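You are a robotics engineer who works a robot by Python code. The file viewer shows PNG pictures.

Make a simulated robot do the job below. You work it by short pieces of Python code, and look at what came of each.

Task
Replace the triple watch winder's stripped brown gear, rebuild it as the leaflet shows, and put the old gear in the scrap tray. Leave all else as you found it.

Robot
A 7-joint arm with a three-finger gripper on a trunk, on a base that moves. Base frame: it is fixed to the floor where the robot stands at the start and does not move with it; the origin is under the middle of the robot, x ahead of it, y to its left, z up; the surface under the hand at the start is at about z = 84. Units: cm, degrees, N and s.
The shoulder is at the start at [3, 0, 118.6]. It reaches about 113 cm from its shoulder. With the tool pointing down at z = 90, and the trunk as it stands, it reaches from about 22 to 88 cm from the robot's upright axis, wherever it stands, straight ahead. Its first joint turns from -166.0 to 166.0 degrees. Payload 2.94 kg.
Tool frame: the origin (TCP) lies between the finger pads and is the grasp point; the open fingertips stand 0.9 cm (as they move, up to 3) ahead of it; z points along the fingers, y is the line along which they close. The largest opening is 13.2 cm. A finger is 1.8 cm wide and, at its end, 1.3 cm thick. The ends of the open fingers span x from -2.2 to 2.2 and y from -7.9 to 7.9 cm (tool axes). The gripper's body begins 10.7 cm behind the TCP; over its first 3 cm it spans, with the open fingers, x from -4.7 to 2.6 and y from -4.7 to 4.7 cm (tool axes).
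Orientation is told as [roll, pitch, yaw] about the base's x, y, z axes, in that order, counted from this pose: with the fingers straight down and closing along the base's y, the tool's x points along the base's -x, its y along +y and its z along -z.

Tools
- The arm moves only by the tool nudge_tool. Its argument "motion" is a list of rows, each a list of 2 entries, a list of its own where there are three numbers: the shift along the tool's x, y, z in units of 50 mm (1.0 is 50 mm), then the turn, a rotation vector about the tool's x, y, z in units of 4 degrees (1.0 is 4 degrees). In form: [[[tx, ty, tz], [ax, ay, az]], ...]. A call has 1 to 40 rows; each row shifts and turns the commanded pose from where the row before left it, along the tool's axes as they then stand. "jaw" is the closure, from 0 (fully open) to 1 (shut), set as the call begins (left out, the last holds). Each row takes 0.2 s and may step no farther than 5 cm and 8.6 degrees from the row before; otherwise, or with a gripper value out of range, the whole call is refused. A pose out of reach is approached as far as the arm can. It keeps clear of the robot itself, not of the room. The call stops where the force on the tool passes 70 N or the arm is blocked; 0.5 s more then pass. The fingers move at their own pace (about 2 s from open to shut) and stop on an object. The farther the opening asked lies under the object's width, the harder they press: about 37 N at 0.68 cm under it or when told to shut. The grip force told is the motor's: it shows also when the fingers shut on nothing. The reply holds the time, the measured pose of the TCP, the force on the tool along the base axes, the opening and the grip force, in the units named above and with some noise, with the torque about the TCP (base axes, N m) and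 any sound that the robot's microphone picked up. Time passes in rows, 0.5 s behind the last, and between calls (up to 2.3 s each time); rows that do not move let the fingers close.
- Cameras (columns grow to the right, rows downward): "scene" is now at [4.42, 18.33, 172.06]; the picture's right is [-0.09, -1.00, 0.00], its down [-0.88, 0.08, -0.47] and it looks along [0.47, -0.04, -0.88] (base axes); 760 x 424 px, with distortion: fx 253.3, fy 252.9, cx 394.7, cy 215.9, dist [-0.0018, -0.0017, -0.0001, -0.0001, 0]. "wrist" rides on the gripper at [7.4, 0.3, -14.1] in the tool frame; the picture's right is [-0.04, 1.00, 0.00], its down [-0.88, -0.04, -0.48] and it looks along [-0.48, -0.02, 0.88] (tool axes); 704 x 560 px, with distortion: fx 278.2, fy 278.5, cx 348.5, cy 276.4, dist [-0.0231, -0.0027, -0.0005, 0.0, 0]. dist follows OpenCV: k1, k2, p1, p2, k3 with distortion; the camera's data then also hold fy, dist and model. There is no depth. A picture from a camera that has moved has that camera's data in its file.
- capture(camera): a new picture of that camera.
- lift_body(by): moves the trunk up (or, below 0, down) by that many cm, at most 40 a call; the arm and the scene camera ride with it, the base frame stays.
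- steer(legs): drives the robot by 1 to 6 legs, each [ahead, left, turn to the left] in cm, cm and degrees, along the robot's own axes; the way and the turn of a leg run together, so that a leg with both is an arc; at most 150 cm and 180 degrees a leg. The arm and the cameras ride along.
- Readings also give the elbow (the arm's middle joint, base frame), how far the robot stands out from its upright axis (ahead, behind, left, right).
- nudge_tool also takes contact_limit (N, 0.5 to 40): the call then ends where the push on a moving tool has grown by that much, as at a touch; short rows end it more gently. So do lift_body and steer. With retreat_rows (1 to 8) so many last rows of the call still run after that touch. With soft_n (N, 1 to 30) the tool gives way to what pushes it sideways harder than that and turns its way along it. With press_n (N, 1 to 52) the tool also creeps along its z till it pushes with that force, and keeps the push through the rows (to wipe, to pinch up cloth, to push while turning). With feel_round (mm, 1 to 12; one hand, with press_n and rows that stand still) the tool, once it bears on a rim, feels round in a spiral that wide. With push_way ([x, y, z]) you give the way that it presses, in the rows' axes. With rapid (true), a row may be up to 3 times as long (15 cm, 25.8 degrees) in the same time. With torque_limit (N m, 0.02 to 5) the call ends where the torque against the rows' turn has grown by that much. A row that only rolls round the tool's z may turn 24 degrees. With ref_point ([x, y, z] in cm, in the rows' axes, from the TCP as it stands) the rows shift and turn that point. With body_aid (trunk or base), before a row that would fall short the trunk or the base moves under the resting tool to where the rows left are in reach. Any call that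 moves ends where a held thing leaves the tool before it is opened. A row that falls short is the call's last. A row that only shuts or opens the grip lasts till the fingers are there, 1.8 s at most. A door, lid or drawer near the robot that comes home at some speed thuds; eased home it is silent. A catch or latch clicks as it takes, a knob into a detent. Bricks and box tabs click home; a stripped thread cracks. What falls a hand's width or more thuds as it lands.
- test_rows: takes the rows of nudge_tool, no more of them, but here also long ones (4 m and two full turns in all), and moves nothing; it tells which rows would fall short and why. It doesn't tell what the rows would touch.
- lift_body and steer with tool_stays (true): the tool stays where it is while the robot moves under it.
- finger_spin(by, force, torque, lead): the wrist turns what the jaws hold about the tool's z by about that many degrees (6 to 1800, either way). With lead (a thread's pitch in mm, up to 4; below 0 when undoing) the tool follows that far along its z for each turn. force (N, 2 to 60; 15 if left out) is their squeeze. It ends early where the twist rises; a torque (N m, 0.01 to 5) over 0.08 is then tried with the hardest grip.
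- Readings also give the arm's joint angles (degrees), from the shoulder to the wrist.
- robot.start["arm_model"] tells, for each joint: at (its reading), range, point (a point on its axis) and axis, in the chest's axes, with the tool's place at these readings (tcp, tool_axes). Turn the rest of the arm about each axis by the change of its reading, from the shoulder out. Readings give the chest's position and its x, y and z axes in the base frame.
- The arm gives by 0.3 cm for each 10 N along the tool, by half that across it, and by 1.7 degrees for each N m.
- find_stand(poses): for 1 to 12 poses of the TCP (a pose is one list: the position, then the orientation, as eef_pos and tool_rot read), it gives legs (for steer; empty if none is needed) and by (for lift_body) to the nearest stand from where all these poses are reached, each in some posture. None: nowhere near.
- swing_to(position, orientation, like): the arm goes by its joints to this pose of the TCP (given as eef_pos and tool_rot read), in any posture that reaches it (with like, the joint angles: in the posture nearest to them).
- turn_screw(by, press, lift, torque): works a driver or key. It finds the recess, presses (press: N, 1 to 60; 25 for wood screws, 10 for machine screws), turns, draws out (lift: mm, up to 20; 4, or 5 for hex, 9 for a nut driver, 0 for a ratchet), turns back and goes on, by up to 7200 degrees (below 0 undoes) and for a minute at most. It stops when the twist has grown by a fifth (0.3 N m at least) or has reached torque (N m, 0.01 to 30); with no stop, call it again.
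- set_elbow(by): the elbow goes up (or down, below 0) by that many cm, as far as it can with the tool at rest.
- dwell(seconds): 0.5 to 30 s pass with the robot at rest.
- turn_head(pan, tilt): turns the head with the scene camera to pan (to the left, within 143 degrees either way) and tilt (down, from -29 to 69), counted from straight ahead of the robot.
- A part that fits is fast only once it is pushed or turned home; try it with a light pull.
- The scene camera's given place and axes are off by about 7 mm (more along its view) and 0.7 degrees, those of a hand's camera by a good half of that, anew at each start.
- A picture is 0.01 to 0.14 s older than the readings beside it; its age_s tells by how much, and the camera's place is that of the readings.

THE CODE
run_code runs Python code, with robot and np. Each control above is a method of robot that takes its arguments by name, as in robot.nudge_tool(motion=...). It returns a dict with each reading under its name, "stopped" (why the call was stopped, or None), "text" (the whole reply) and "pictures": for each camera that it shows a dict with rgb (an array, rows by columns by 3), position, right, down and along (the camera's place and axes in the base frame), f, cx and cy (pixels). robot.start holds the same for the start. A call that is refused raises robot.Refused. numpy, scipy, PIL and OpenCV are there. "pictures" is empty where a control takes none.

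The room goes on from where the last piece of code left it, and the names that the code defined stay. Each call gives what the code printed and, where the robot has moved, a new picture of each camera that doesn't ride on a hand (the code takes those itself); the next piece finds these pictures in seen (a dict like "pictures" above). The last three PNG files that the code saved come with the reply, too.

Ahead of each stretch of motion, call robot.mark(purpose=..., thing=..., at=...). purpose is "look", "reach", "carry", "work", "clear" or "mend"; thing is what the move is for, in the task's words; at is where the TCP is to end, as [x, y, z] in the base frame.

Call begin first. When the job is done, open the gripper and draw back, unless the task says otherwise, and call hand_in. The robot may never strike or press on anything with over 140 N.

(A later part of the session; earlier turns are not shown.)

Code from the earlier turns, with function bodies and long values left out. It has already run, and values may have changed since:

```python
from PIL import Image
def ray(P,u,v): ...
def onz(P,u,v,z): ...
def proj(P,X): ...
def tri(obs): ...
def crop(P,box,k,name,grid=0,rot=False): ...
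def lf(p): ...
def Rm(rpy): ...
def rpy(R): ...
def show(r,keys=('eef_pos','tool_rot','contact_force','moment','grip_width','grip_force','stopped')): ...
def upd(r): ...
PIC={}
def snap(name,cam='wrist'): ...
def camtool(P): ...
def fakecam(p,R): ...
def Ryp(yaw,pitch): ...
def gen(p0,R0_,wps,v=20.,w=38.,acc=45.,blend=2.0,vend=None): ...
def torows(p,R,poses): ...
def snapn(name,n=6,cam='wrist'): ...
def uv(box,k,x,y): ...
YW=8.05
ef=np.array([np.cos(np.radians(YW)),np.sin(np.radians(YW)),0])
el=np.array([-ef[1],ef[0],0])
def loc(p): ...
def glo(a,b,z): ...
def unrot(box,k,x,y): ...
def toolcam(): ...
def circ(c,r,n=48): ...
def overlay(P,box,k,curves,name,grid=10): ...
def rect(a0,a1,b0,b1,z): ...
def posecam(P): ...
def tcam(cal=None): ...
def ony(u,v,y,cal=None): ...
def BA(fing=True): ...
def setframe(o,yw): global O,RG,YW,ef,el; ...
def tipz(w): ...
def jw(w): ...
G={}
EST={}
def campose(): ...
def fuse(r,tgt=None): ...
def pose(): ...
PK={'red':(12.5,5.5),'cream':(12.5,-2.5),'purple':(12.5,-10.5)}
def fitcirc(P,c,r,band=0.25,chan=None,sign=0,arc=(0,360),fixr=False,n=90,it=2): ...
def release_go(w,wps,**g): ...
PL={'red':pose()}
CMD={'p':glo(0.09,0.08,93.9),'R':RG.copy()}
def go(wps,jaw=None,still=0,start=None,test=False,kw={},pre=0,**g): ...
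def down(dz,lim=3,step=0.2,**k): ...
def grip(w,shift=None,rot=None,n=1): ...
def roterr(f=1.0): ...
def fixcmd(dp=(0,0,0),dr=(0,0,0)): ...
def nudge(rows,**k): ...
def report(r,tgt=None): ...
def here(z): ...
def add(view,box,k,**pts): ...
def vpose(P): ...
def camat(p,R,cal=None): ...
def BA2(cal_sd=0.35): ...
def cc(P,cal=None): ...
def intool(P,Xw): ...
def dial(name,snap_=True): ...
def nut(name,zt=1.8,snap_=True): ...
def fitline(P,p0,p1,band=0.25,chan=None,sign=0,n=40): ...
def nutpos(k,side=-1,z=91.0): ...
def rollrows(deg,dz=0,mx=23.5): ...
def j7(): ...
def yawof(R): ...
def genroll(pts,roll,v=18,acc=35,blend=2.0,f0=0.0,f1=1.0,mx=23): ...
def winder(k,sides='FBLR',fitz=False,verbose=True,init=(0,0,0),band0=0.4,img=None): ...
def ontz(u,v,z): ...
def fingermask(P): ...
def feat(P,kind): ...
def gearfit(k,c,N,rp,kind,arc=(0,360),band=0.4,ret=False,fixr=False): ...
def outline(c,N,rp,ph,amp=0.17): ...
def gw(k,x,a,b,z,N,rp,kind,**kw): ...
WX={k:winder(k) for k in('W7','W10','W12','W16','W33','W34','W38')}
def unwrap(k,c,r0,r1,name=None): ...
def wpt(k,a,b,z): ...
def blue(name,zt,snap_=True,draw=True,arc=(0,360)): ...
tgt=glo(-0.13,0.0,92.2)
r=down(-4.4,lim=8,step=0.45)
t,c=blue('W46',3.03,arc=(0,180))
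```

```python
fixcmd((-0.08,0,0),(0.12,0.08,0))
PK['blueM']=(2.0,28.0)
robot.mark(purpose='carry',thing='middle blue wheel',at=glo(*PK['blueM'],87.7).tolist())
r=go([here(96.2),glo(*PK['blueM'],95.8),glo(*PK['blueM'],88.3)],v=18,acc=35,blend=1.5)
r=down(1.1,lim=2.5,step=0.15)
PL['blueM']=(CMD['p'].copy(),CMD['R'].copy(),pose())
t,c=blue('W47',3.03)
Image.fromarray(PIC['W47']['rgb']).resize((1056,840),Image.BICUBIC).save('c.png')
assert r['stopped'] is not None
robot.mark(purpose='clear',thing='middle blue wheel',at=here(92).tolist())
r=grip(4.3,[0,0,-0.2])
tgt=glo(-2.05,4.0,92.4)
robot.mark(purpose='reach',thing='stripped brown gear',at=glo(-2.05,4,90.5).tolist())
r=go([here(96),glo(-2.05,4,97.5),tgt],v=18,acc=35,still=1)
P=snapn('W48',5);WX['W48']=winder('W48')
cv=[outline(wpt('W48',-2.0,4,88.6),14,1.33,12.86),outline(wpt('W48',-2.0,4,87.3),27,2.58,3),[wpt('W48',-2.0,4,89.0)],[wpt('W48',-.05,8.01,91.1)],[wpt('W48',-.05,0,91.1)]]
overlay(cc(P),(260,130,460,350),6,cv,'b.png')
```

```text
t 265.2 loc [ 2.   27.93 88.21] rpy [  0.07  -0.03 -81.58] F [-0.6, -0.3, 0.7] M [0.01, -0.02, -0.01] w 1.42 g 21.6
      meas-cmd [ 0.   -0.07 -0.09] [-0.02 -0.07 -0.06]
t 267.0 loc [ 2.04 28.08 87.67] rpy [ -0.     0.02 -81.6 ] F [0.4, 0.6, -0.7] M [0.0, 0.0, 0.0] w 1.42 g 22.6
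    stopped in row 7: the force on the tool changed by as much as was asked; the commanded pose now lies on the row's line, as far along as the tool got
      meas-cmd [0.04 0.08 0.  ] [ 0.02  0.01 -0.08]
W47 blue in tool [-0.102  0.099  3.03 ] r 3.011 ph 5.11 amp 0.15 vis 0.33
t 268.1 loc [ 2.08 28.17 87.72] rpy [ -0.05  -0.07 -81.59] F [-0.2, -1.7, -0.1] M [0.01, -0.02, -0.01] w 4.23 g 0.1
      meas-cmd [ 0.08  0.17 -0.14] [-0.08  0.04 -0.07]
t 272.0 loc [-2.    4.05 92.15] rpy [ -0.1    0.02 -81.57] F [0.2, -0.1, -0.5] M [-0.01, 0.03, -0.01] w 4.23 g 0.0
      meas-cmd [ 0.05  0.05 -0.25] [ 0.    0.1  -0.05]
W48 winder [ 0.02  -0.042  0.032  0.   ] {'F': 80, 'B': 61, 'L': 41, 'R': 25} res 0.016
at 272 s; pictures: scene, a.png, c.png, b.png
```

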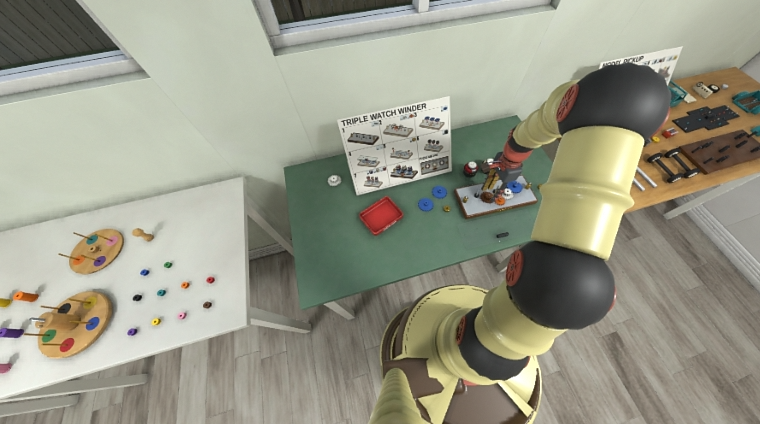

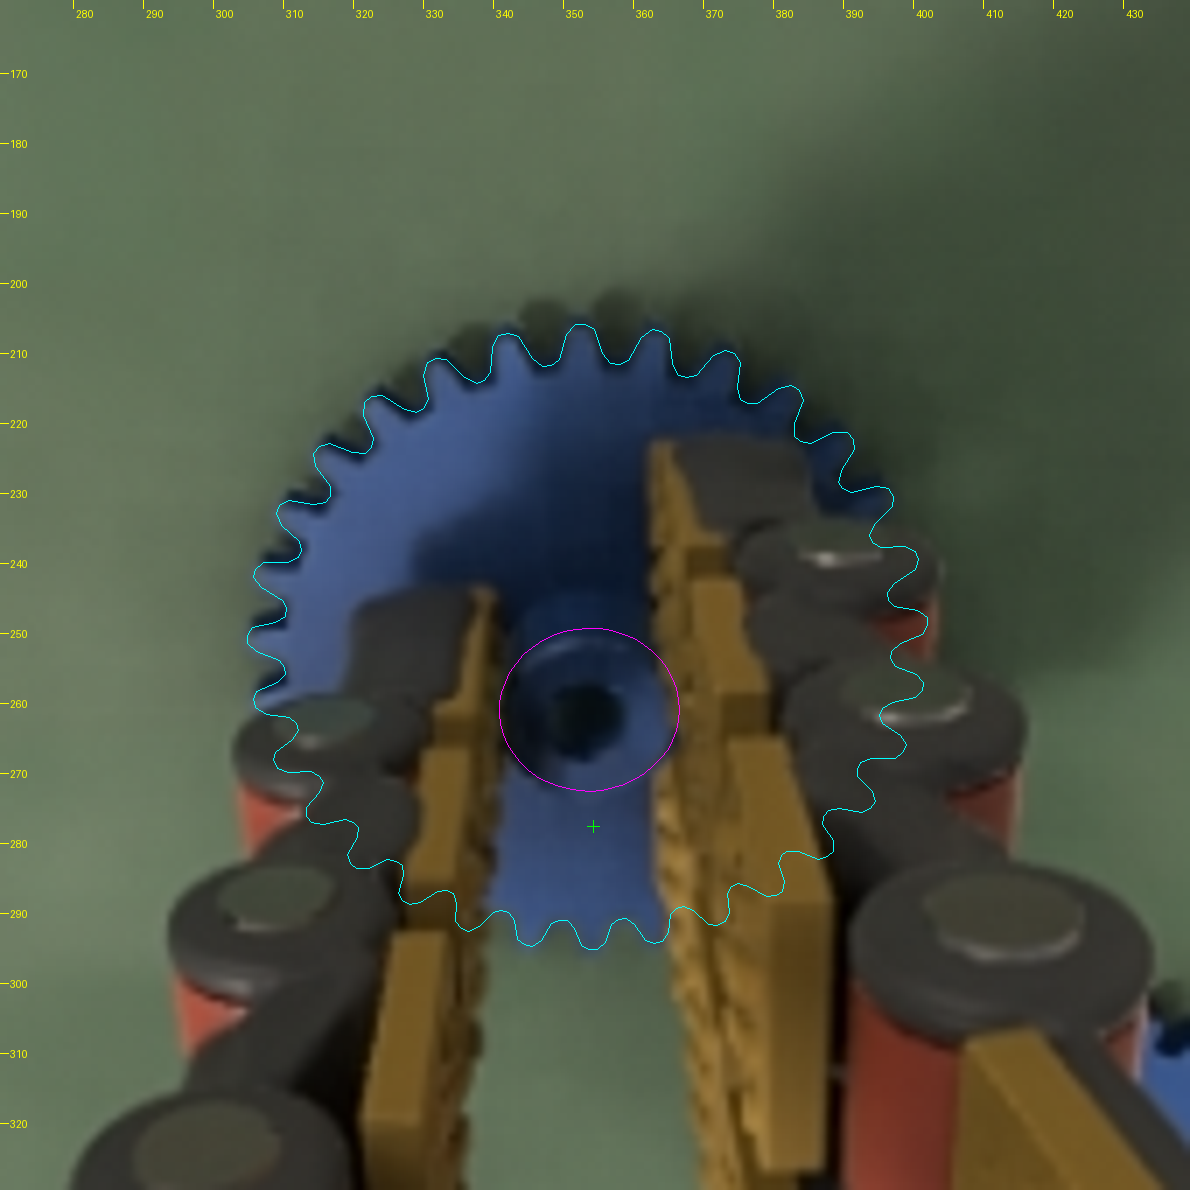

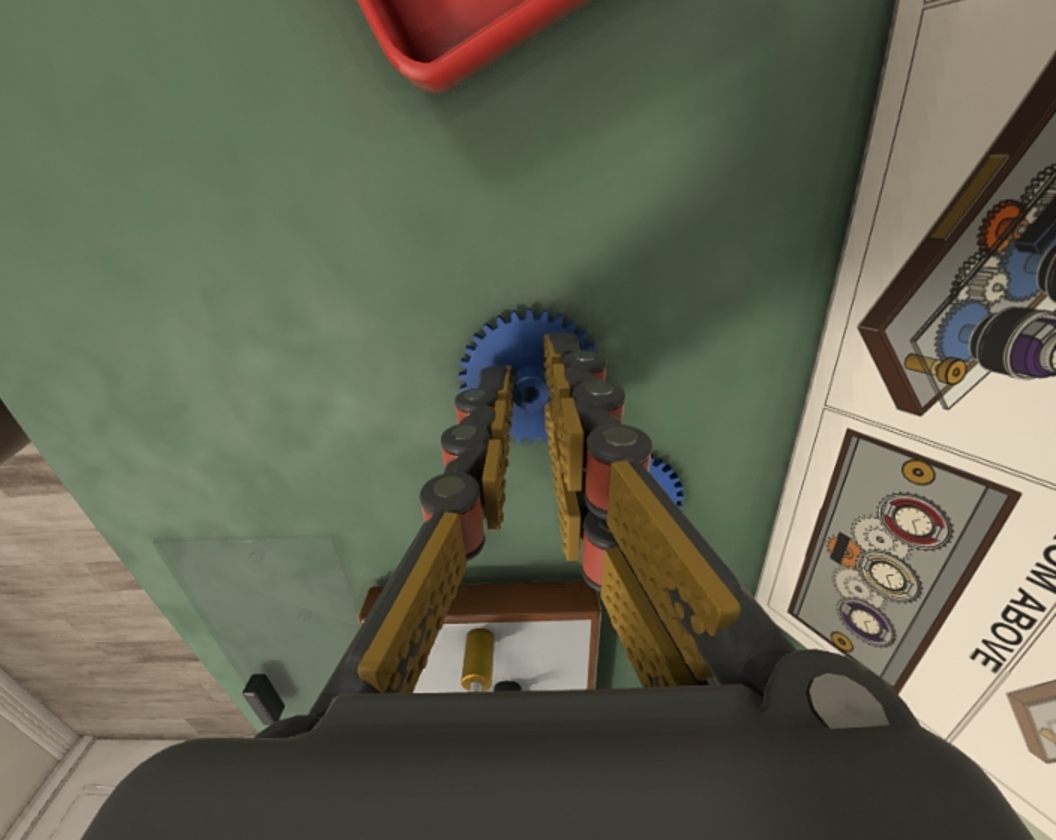

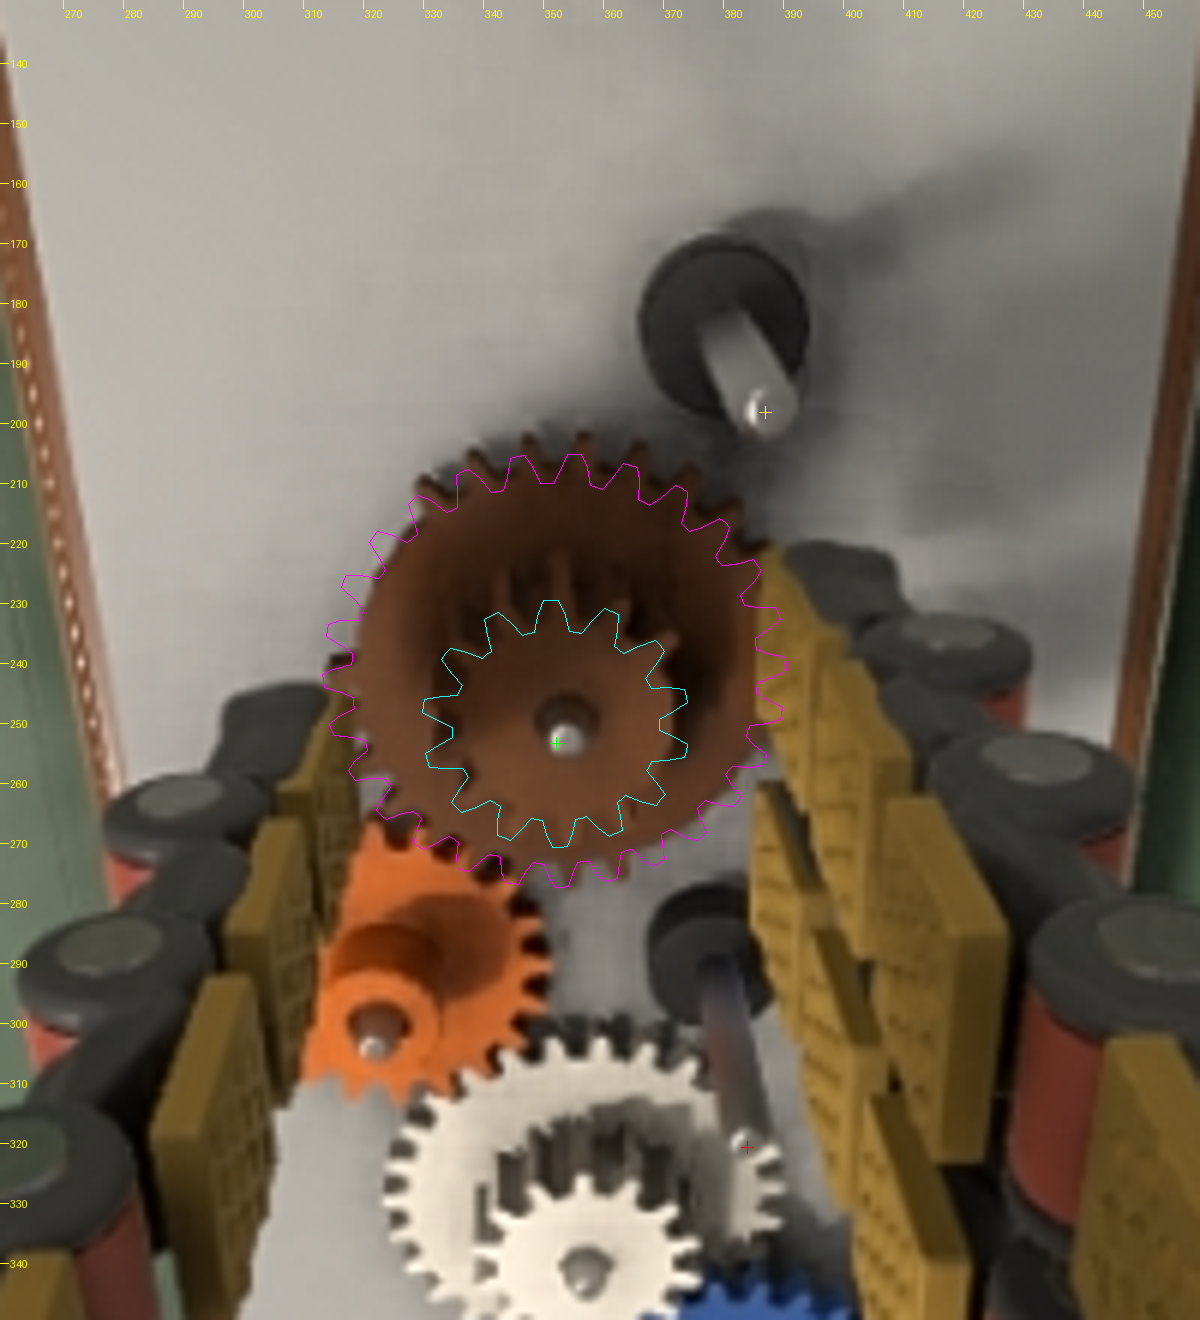

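```python
r=go([CMD['p']+0.05*ef+[0,0,90.55-CMD['p'][2]]],v=2,kw=dict(contact_limit=3))
P=snapn('W49',3);WX['W49']=winder('W49')
r=grip(2.1,n=1)
P=snapn('W50',5);WX['W50']=winder('W50');G['brown']=(CMD['p'].copy(),pose())
overlay(cc(P),(270,160,440,330),7,[[wpt('W50',-1.9,4.02,89.0)]],'a.png')
robot.mark(purpose='work',thing='stripped brown gear',at=here(94).tolist())
r=down(-3.0,lim=8,step=0.4)
P=snapn('W51',5);WX['W51']=winder('W51')
overlay(cc(P),(270,160,440,330),7,[[wpt('W51',-1.9,4.02,89.0)]],'b.png')
```

```text
t 273.5 loc [-1.83  3.8  90.44] rpy [ -0.08   0.06 -81.59] F [-1.4, 0.9, -0.9] M [0.02, -0.01, 0.01] w 4.23 g 0.0
      meas-cmd [ 0.17 -0.2  -0.11] [ 0.04  0.09 -0.07]
W49 winder [ 0.101 -0.135 -0.035  0.   ] {'F': 90, 'B': 60, 'L': 41, 'R': 26} res 0.012
t 275.1 loc [-1.88  4.   90.43] rpy [  0.38   0.11 -81.63] F [0.1, -0.1, -0.5] M [0.0, -0.02, 0.02] w 2.52 g 17.6
    mean force: [0.09, 0.06, 0.05]
      meas-cmd [ 0.12 -0.   -0.12] [ 0.16 -0.36 -0.11]
W50 winder [ 0.046 -0.01  -0.007  0.   ] {'F': 82, 'B': 56, 'L': 41, 'R': 19} res 0.014
t 277.1 loc [-1.92  4.06 93.34] rpy [  0.42   0.04 -81.61] F [0.4, 0.0, 0.0] M [-0.02, 0.0, 0.02] w 2.52 g 17.9
      meas-cmd [ 0.08  0.06 -0.21] [ 0.1  -0.41 -0.09]
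W51 winder [ 0.098 -0.004 -0.032  0.   ] {'F': 76, 'B': 61, 'L': 42, 'R': 20} res 0.008
at 277 s; pictures: scene, a.png, b.png
```

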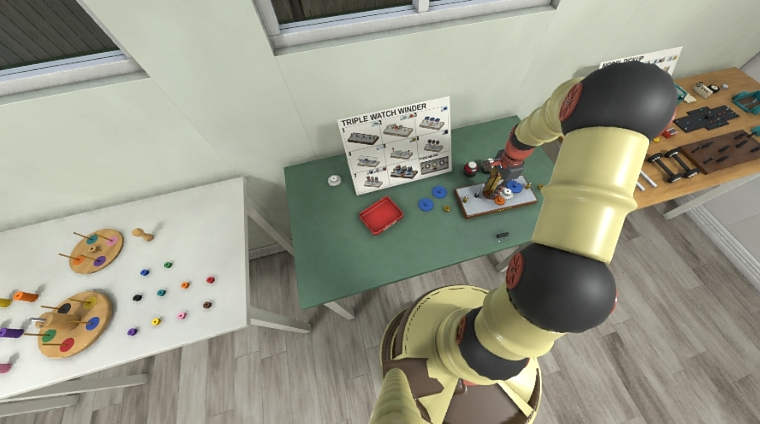

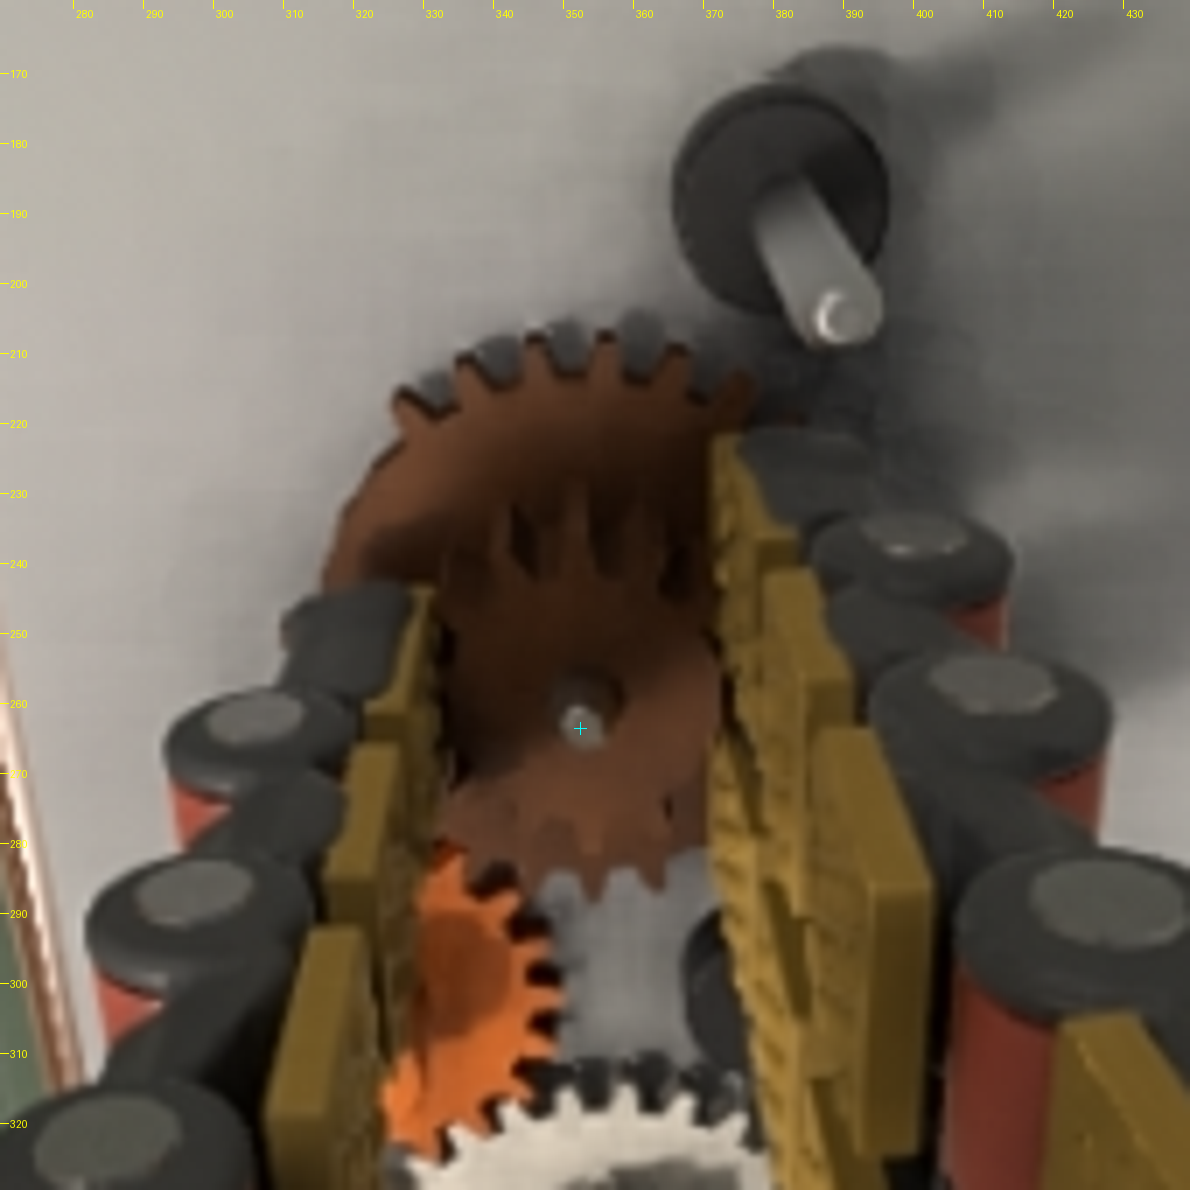

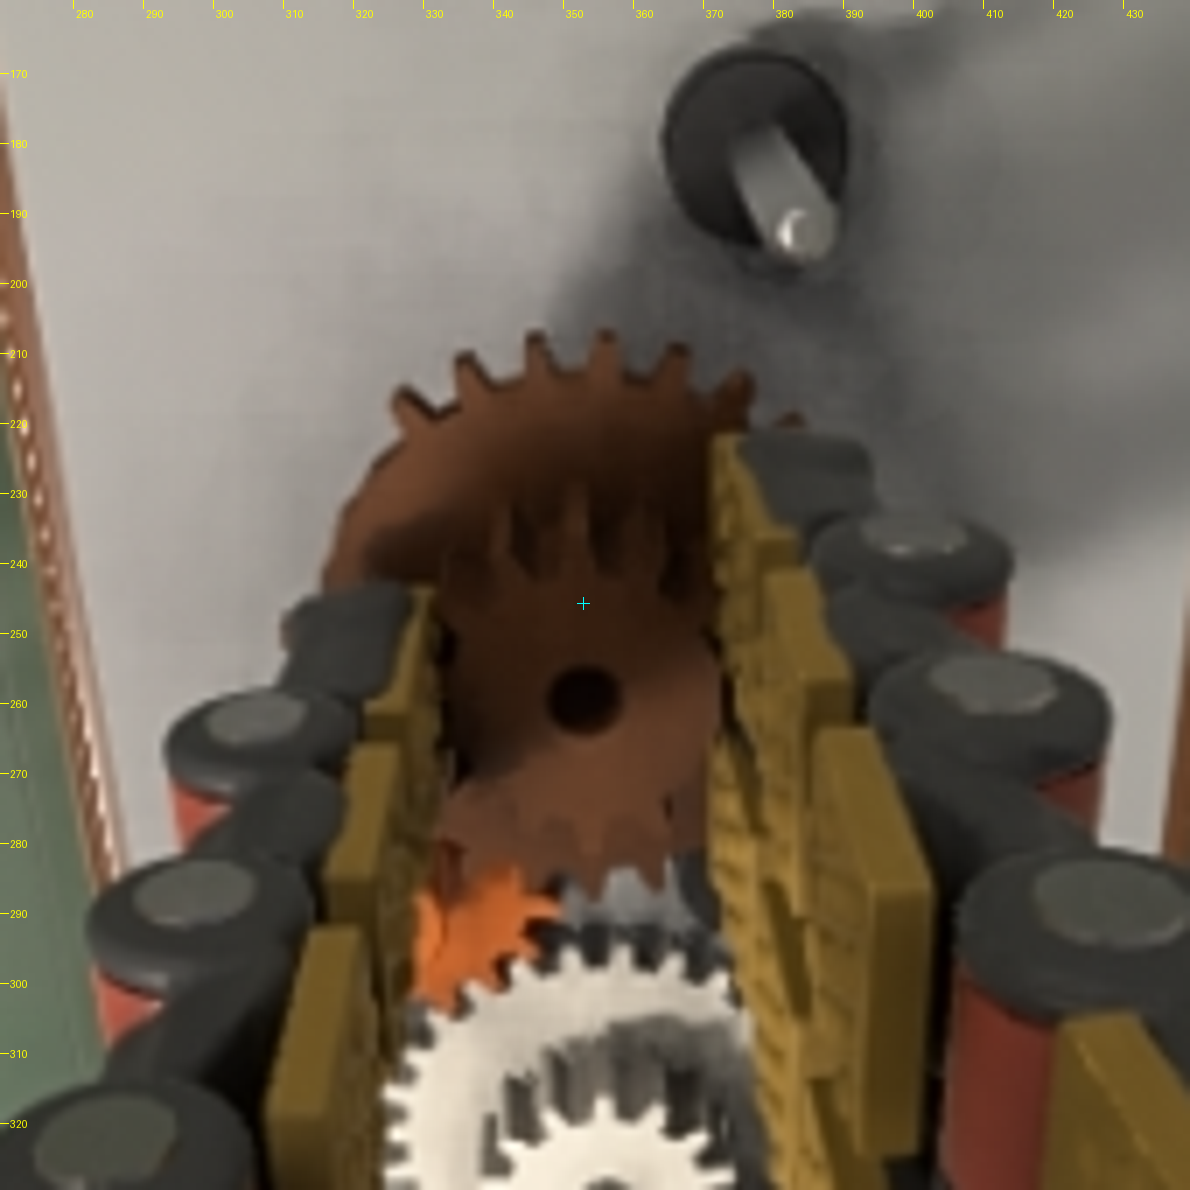

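```python
S2=snapn('S2',6,'scene')
crop(S2,(315,165,415,245),13,'a.png',10)
crop(PIC['W1'],(550,130,704,340),6,'b.png',10)
crop(PIC['W2'],(550,50,630,125),12,'c.png',10)
```

```text
at 277 s; pictures: a.png, b.png, c.png
```

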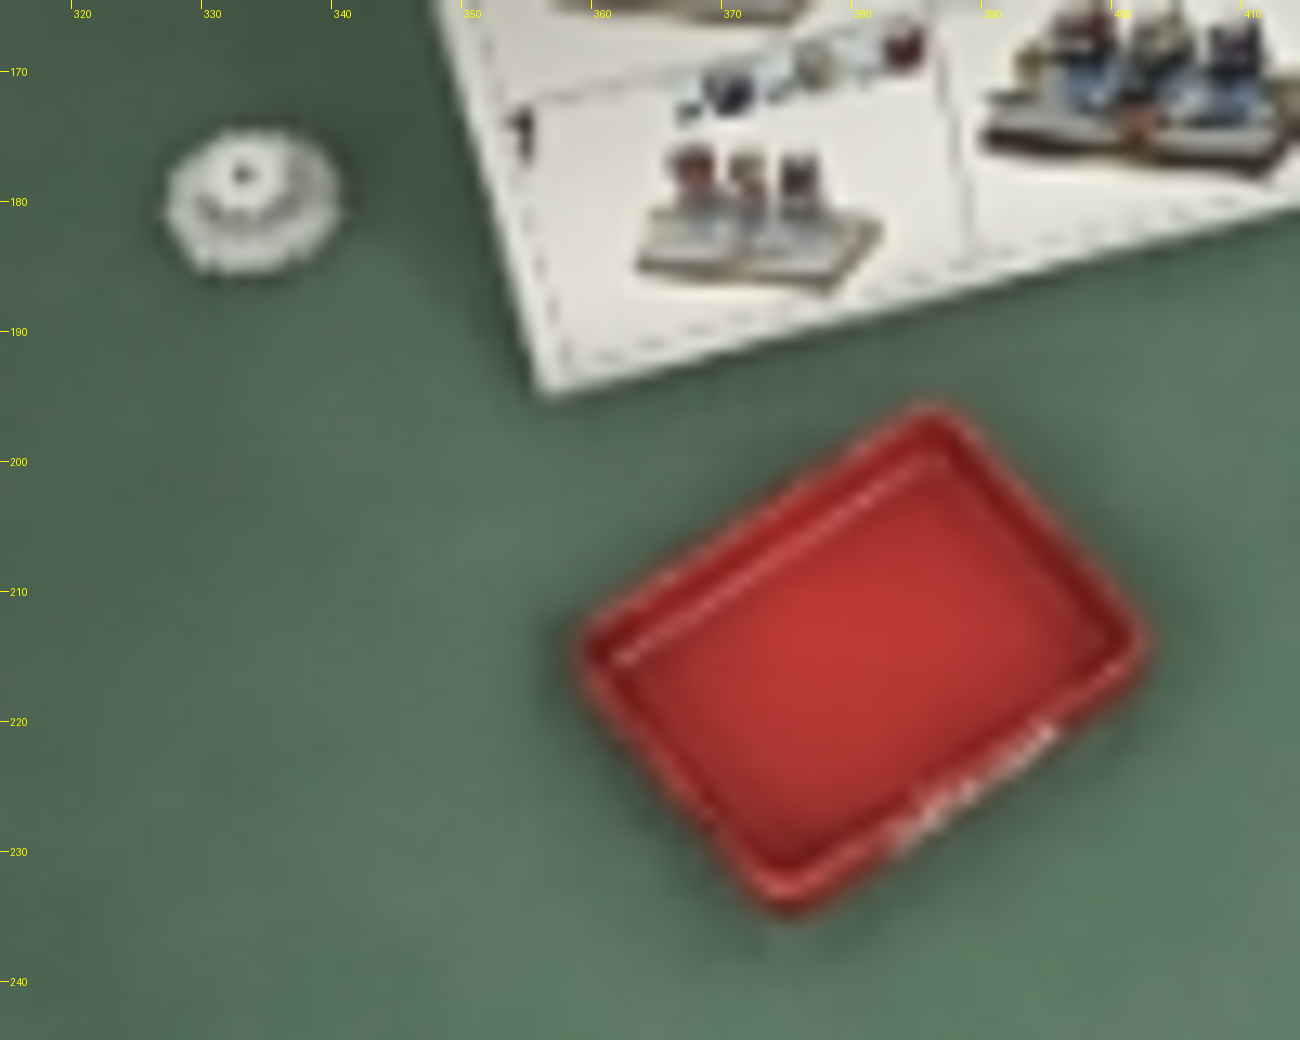

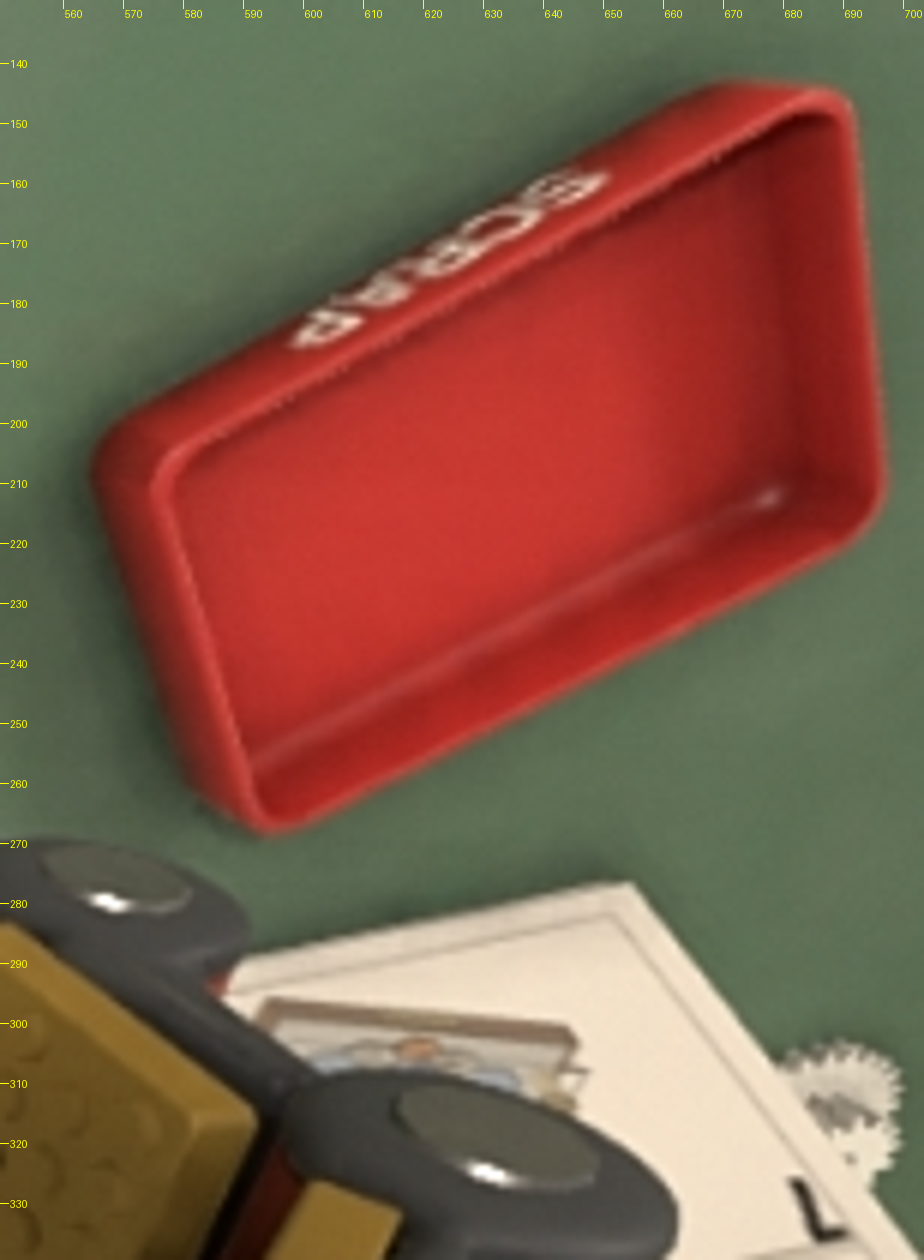

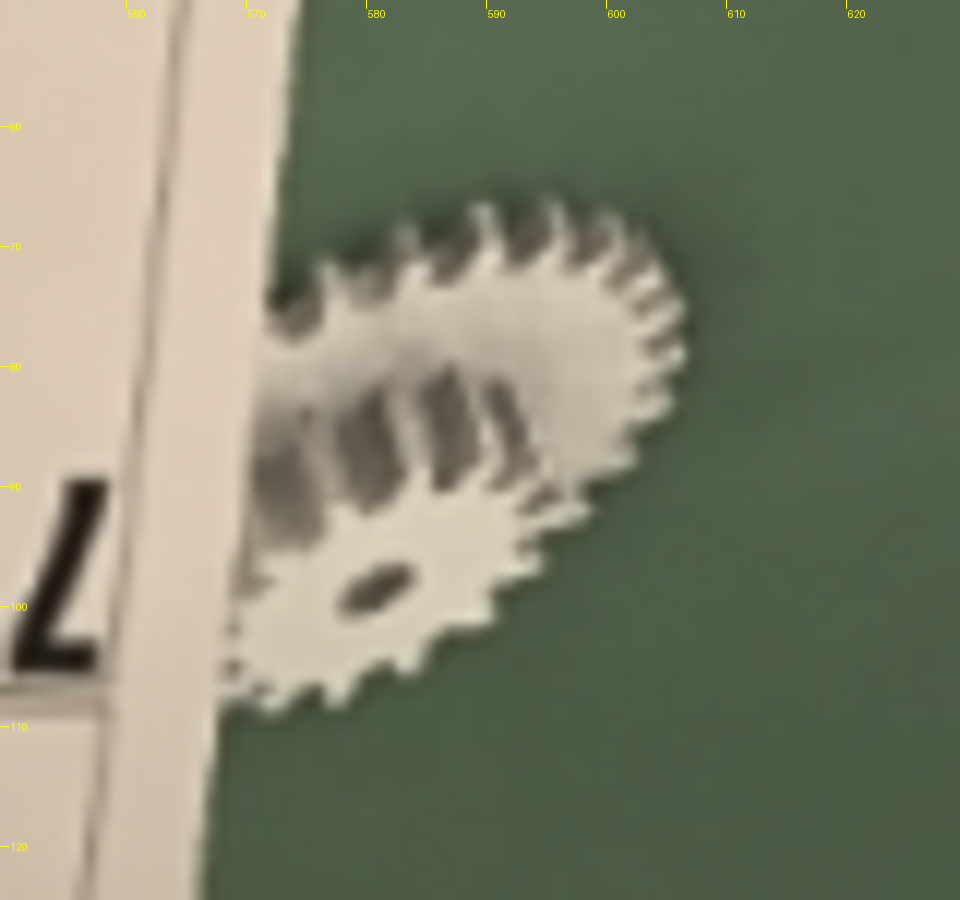

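```python
sb=(315,165);wb=(550,130)
cs=[]
for w_,s_ in(((160,478),(1138,640)),((835,100),(785,892)),((878,505),(582,650)),((270,828),(932,408))):
    Xc,res=tri([(cc('W1'),*uv(wb,6,*w_)),(S2,*uv(sb,13,*s_))]);print(Xc.round(1),res,onz(cc('W1'),*uv(wb,6,*w_),86.7).round(1));cs.append(onz(cc('W1'),*uv(wb,6,*w_),86.7))
TRAY=np.mean(cs,0);print('tray',TRAY.round(1),loc(TRAY).round(1))
SP=onz(cc('W2'),*uv((550,50),12,378,590),86.0);print(SP.round(2),onz(S2,*uv(sb,13,242,175),86.0).round(2),onz(cc('W1'),*uv(wb,6,850,1160),86.0).round(2),tri([(cc('W2'),*uv((550,50),12,378,590)),(S2,*uv(sb,13,242,175))]))
print('leaflet BL',onz(cc('W1'),*uv(wb,6,632,882),84.5).round(1),onz(S2,*uv(sb,13,543,398),84.5).round(1))
wp=[here(96.2),np.array([TRAY[0],TRAY[1],96]),np.array([TRAY[0],TRAY[1],88.8])]
go(wp,test=True)
go(wp+[np.array([TRAY[0],TRAY[1],96]),np.array([66,52,96.]),np.array([SP[0],SP[1],95.]),np.array([SP[0],SP[1],87.8])],test=True,v=24)
```

```text
[55.7 27.  87.1] [0.38 0.38] [55.4 27.1 86.7]
[48.5 37.8 87.4] [0.31 0.31] [48.3 38.3 86.7]
[56.7 43.2 87.2] [0.46 0.46] [56.4 43.6 86.7]
[64.  32.5 87.2] [0.5 0.5] [63.7 32.7 86.7]
tray [56.  35.4 86.7] [ 1.  46.4 86.7]
[75.2  54.32 86.  ] [76.29 53.91 86.  ] [75.03 54.3  86.  ] (array([75.09792916, 53.63235925, 86.86698335]), array([0.42, 0.42]))
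leaflet BL [66.8 45.2 84.5] [67.9 44.6 84.5]
16 every row is in reach
24 every row is in reach
at 277 s; pictures: scene
```

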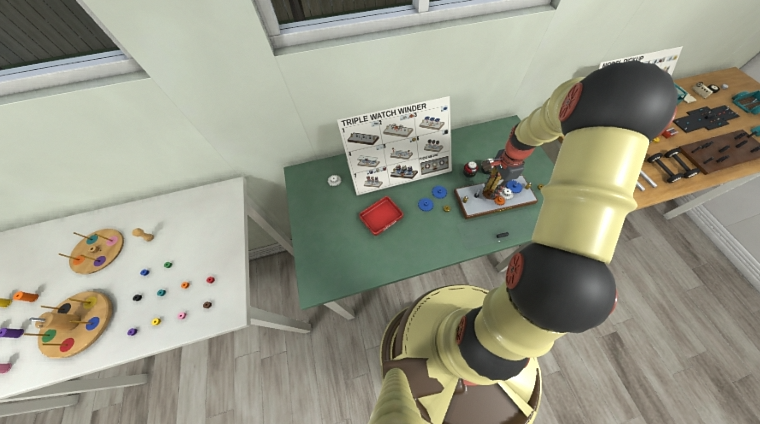

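```python
fixcmd((0.04,0,-0.1),(0.05,-0.15,0))
robot.mark(purpose='carry',thing='stripped brown gear',at=[56.1,35.3,88.1])
r=go([here(97),np.array([56.1,35.3,96]),np.array([56.1,35.3,88.9])],v=22,acc=40,blend=1.5)
r=down(1.4,lim=2.5,step=0.17)
P=snapn('W52',3);Image.fromarray(P['rgb']).resize((1056,840),Image.BICUBIC).save('a.png')
```

```text
t 281.4 loc [ 1.2  46.24 88.91] rpy [ -0.17   0.05 -81.61] F [-0.4, 0.0, 0.1] M [-0.02, 0.02, 0.04] w 2.52 g 18.2
      meas-cmd [ 0.11 -0.06  0.01] [ 0.03  0.18 -0.09]
t 283.1 loc [ 1.17 46.32 88.18] rpy [ -0.12   0.02 -81.56] F [0.0, -0.1, -0.4] M [0.01, -0.02, -0.03] w 2.52 g 17.7
    stopped in row 6: the force on the tool changed by as much as was asked; the commanded pose now lies on the row's line, as far along as the tool got
      meas-cmd [0.08 0.01 0.  ] [ 0.    0.13 -0.04]
at 283 s; pictures: scene, a.png
```

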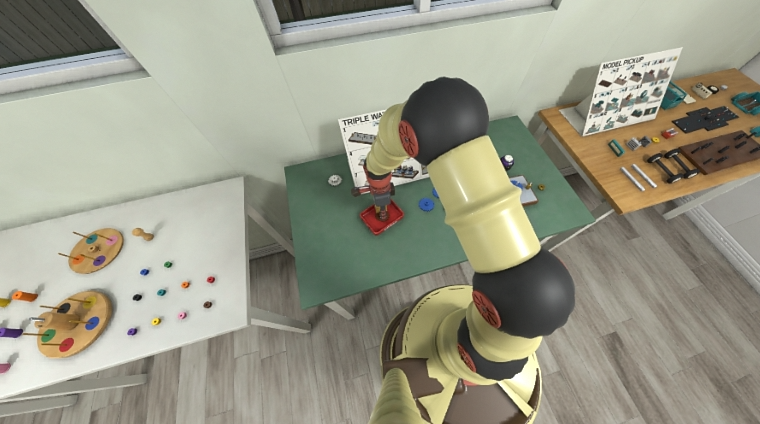

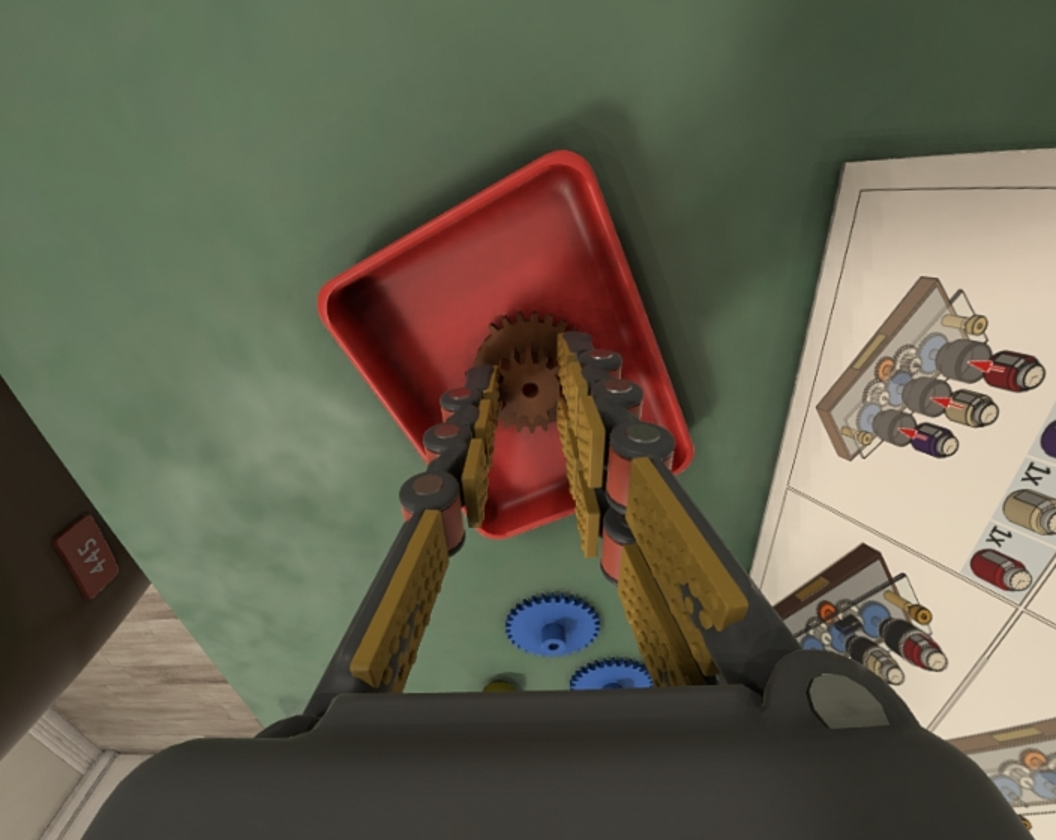

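```python
robot.mark(purpose='clear',thing='stripped brown gear',at=here(93).tolist())
r=grip(4.2,[0,0,-0.05])
tgt=np.array([75.1,54.3,90.5])
robot.mark(purpose='reach',thing='new white gear',at=[75.1,54.3,87.8])
r=go([here(95),np.array([63.5,53.0,95.5]),np.array([75.1,54.3,94.5]),tgt],v=18,acc=35,still=1)
P=snapn('W53',5);Image.fromarray(P['rgb']).resize((1056,840),Image.BICUBIC).save('a.png')
crop(P,(280,170,430,320),8,'b.png',10)
```

```text
t 284.4 loc [ 1.09 46.29 88.27] rpy [ -0.16   0.   -81.61] F [0.0, 0.8, -0.3] M [0.01, 0.0, -0.03] w 4.23 g 0.0
      meas-cmd [-0.   -0.01  0.04] [-0.02  0.16 -0.09]
t 287.8 loc [22.87 62.27 90.53] rpy [ -0.25   0.   -81.58] F [0.1, 0.2, -0.9] M [0.0, -0.01, 0.0] w 4.23 g 0.1
      meas-cmd [ 0.18 -0.03  0.03] [-0.04  0.25 -0.06]
at 288 s; pictures: scene, a.png, b.png
```

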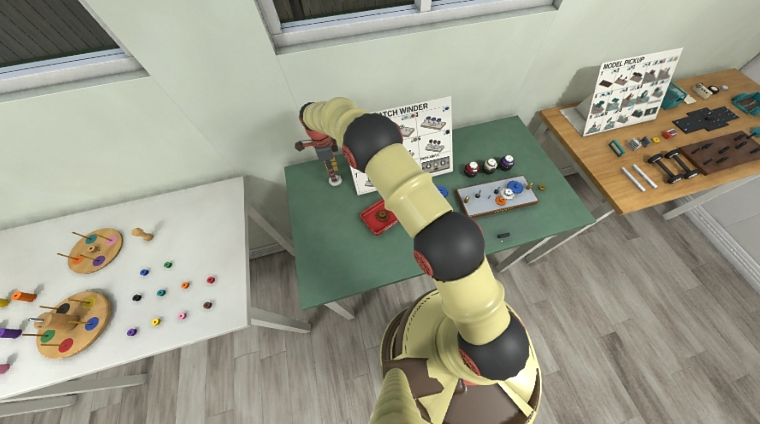

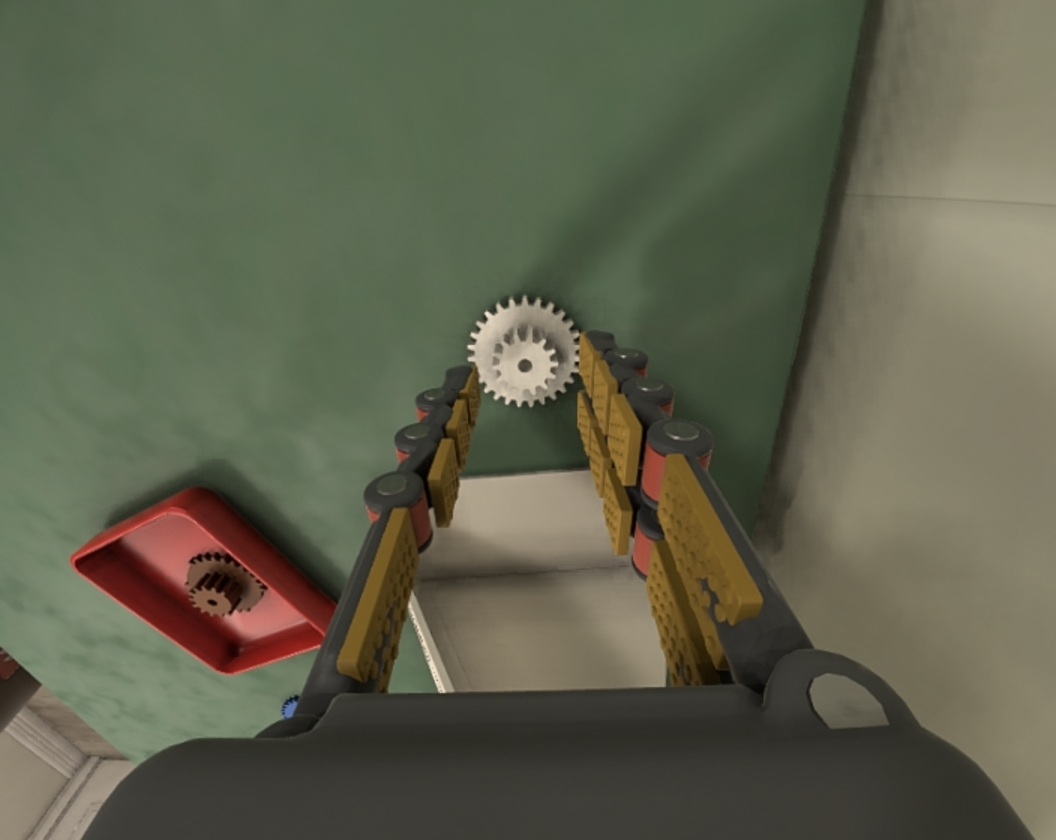

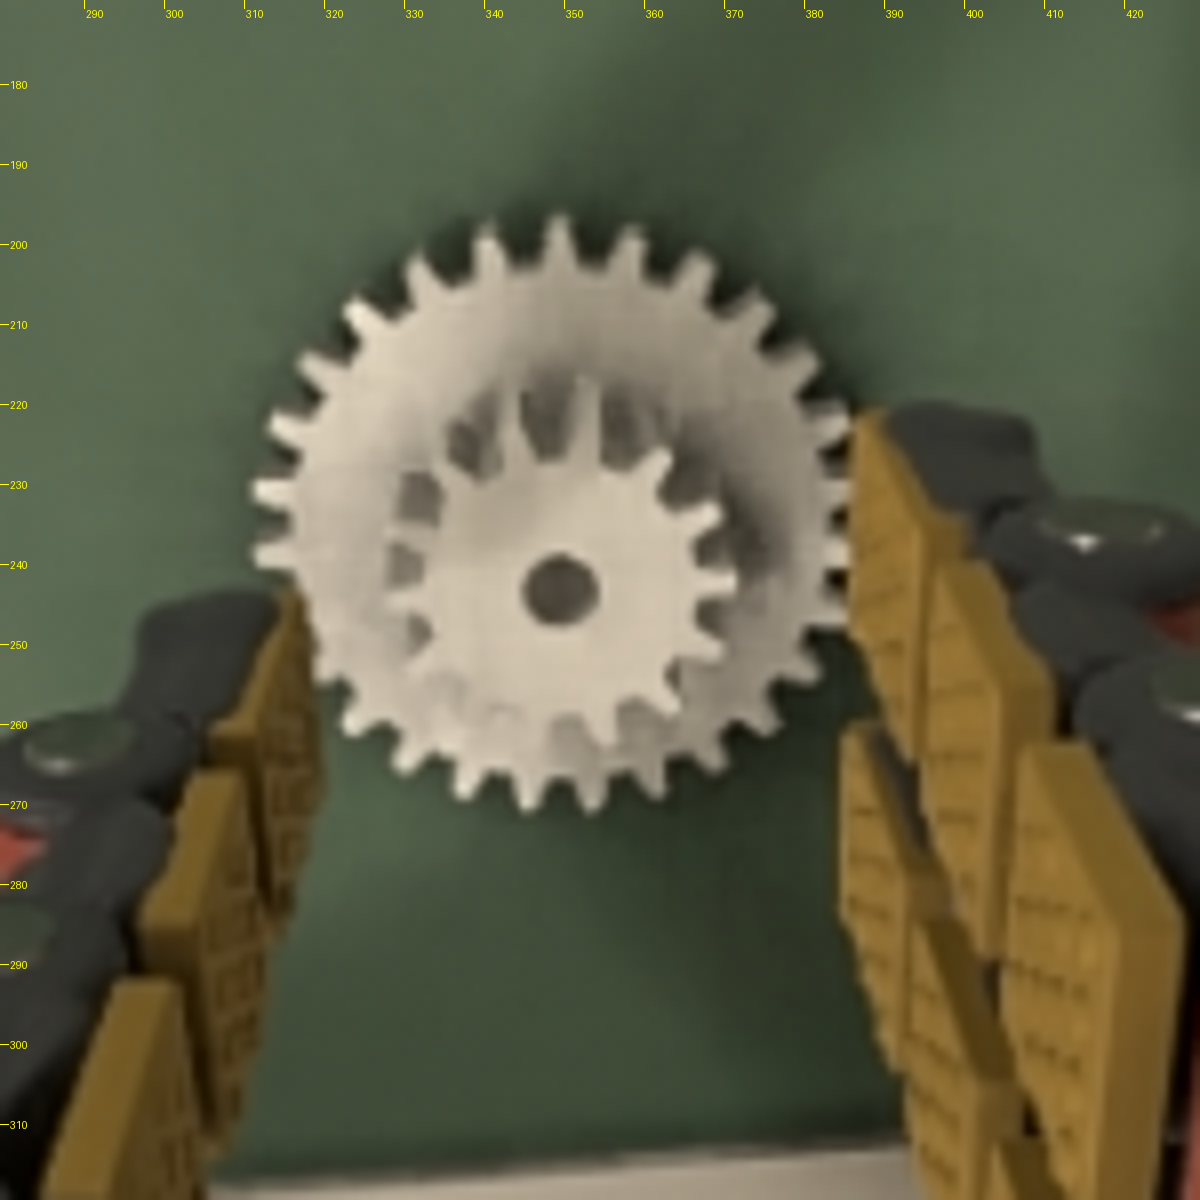

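```python
def hole(name,zt,snap_=True,r0=0.31,guess=(0,0.03),band=0.2,draw=True):
    P=snapn(name,4) if snap_ else PIC[name];p,R=vpose(P)
    c,rad,e=fitcirc(cc(P),p+R@np.array([guess[0],guess[1],zt]),r0,band=band,sign=1,it=4);t=intool(P,c)
    print(name,'hole in tool',t.round(3),round(rad,3),round(e,3))
    if draw: overlay(cc(P),(270,160,440,330),7,[circ(c,rad)],'a.png')
    return t
tb=hole('W51',1.88,False,draw=False)
t=hole('W53',4.58,False,guess=ontz(349.5,243.3,4.58)[:2],draw=False)
d=CMD['R']@np.array([t[0]-tb[0],t[1]-tb[1],0])
r=go([CMD['p']+0.75*d+[0,0,87.85-CMD['p'][2]]],v=3,kw=dict(contact_limit=3))
t=hole('W54',EST['p'][2]-85.95,guess=(0,0))
assert np.hypot(t[0]-tb[0],t[1]-tb[1])<0.35
r=grip(2.0,[0.8*(t[0]-tb[0]),0.8*(t[1]-tb[1]),0],n=2)
tn=hole('W55',1.88)
```

```text
W51 hole in tool [0.047 0.064 1.88 ] 0.334 0.003
W53 hole in tool [ 0.037 -0.141  4.58 ] 0.329 0.006
t 289.4 loc [22.67 62.2  87.81] rpy [ -0.24   0.03 -81.58] F [0.6, -0.2, 0.3] M [-0.07, -0.02, -0.05] w 4.23 g 0.0
      meas-cmd [ 0.14 -0.09 -0.04] [-0.    0.25 -0.06]
W54 hole in tool [0.05  0.061 1.861] 0.333 0.004
t 291.4 loc [22.73 62.28 87.81] rpy [ -0.16  -0.23 -81.62] F [0.0, 0.1, -1.3] M [0.01, -0.03, -0.01] w 2.52 g 20.8
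    mean force: [0.2, 0.0, 0.22]
      meas-cmd [ 0.2  -0.02 -0.04] [-0.26  0.13 -0.1 ]
W55 hole in tool [0.03  0.058 1.88 ] 0.332 0.005
at 291 s; pictures: scene, a.png
```

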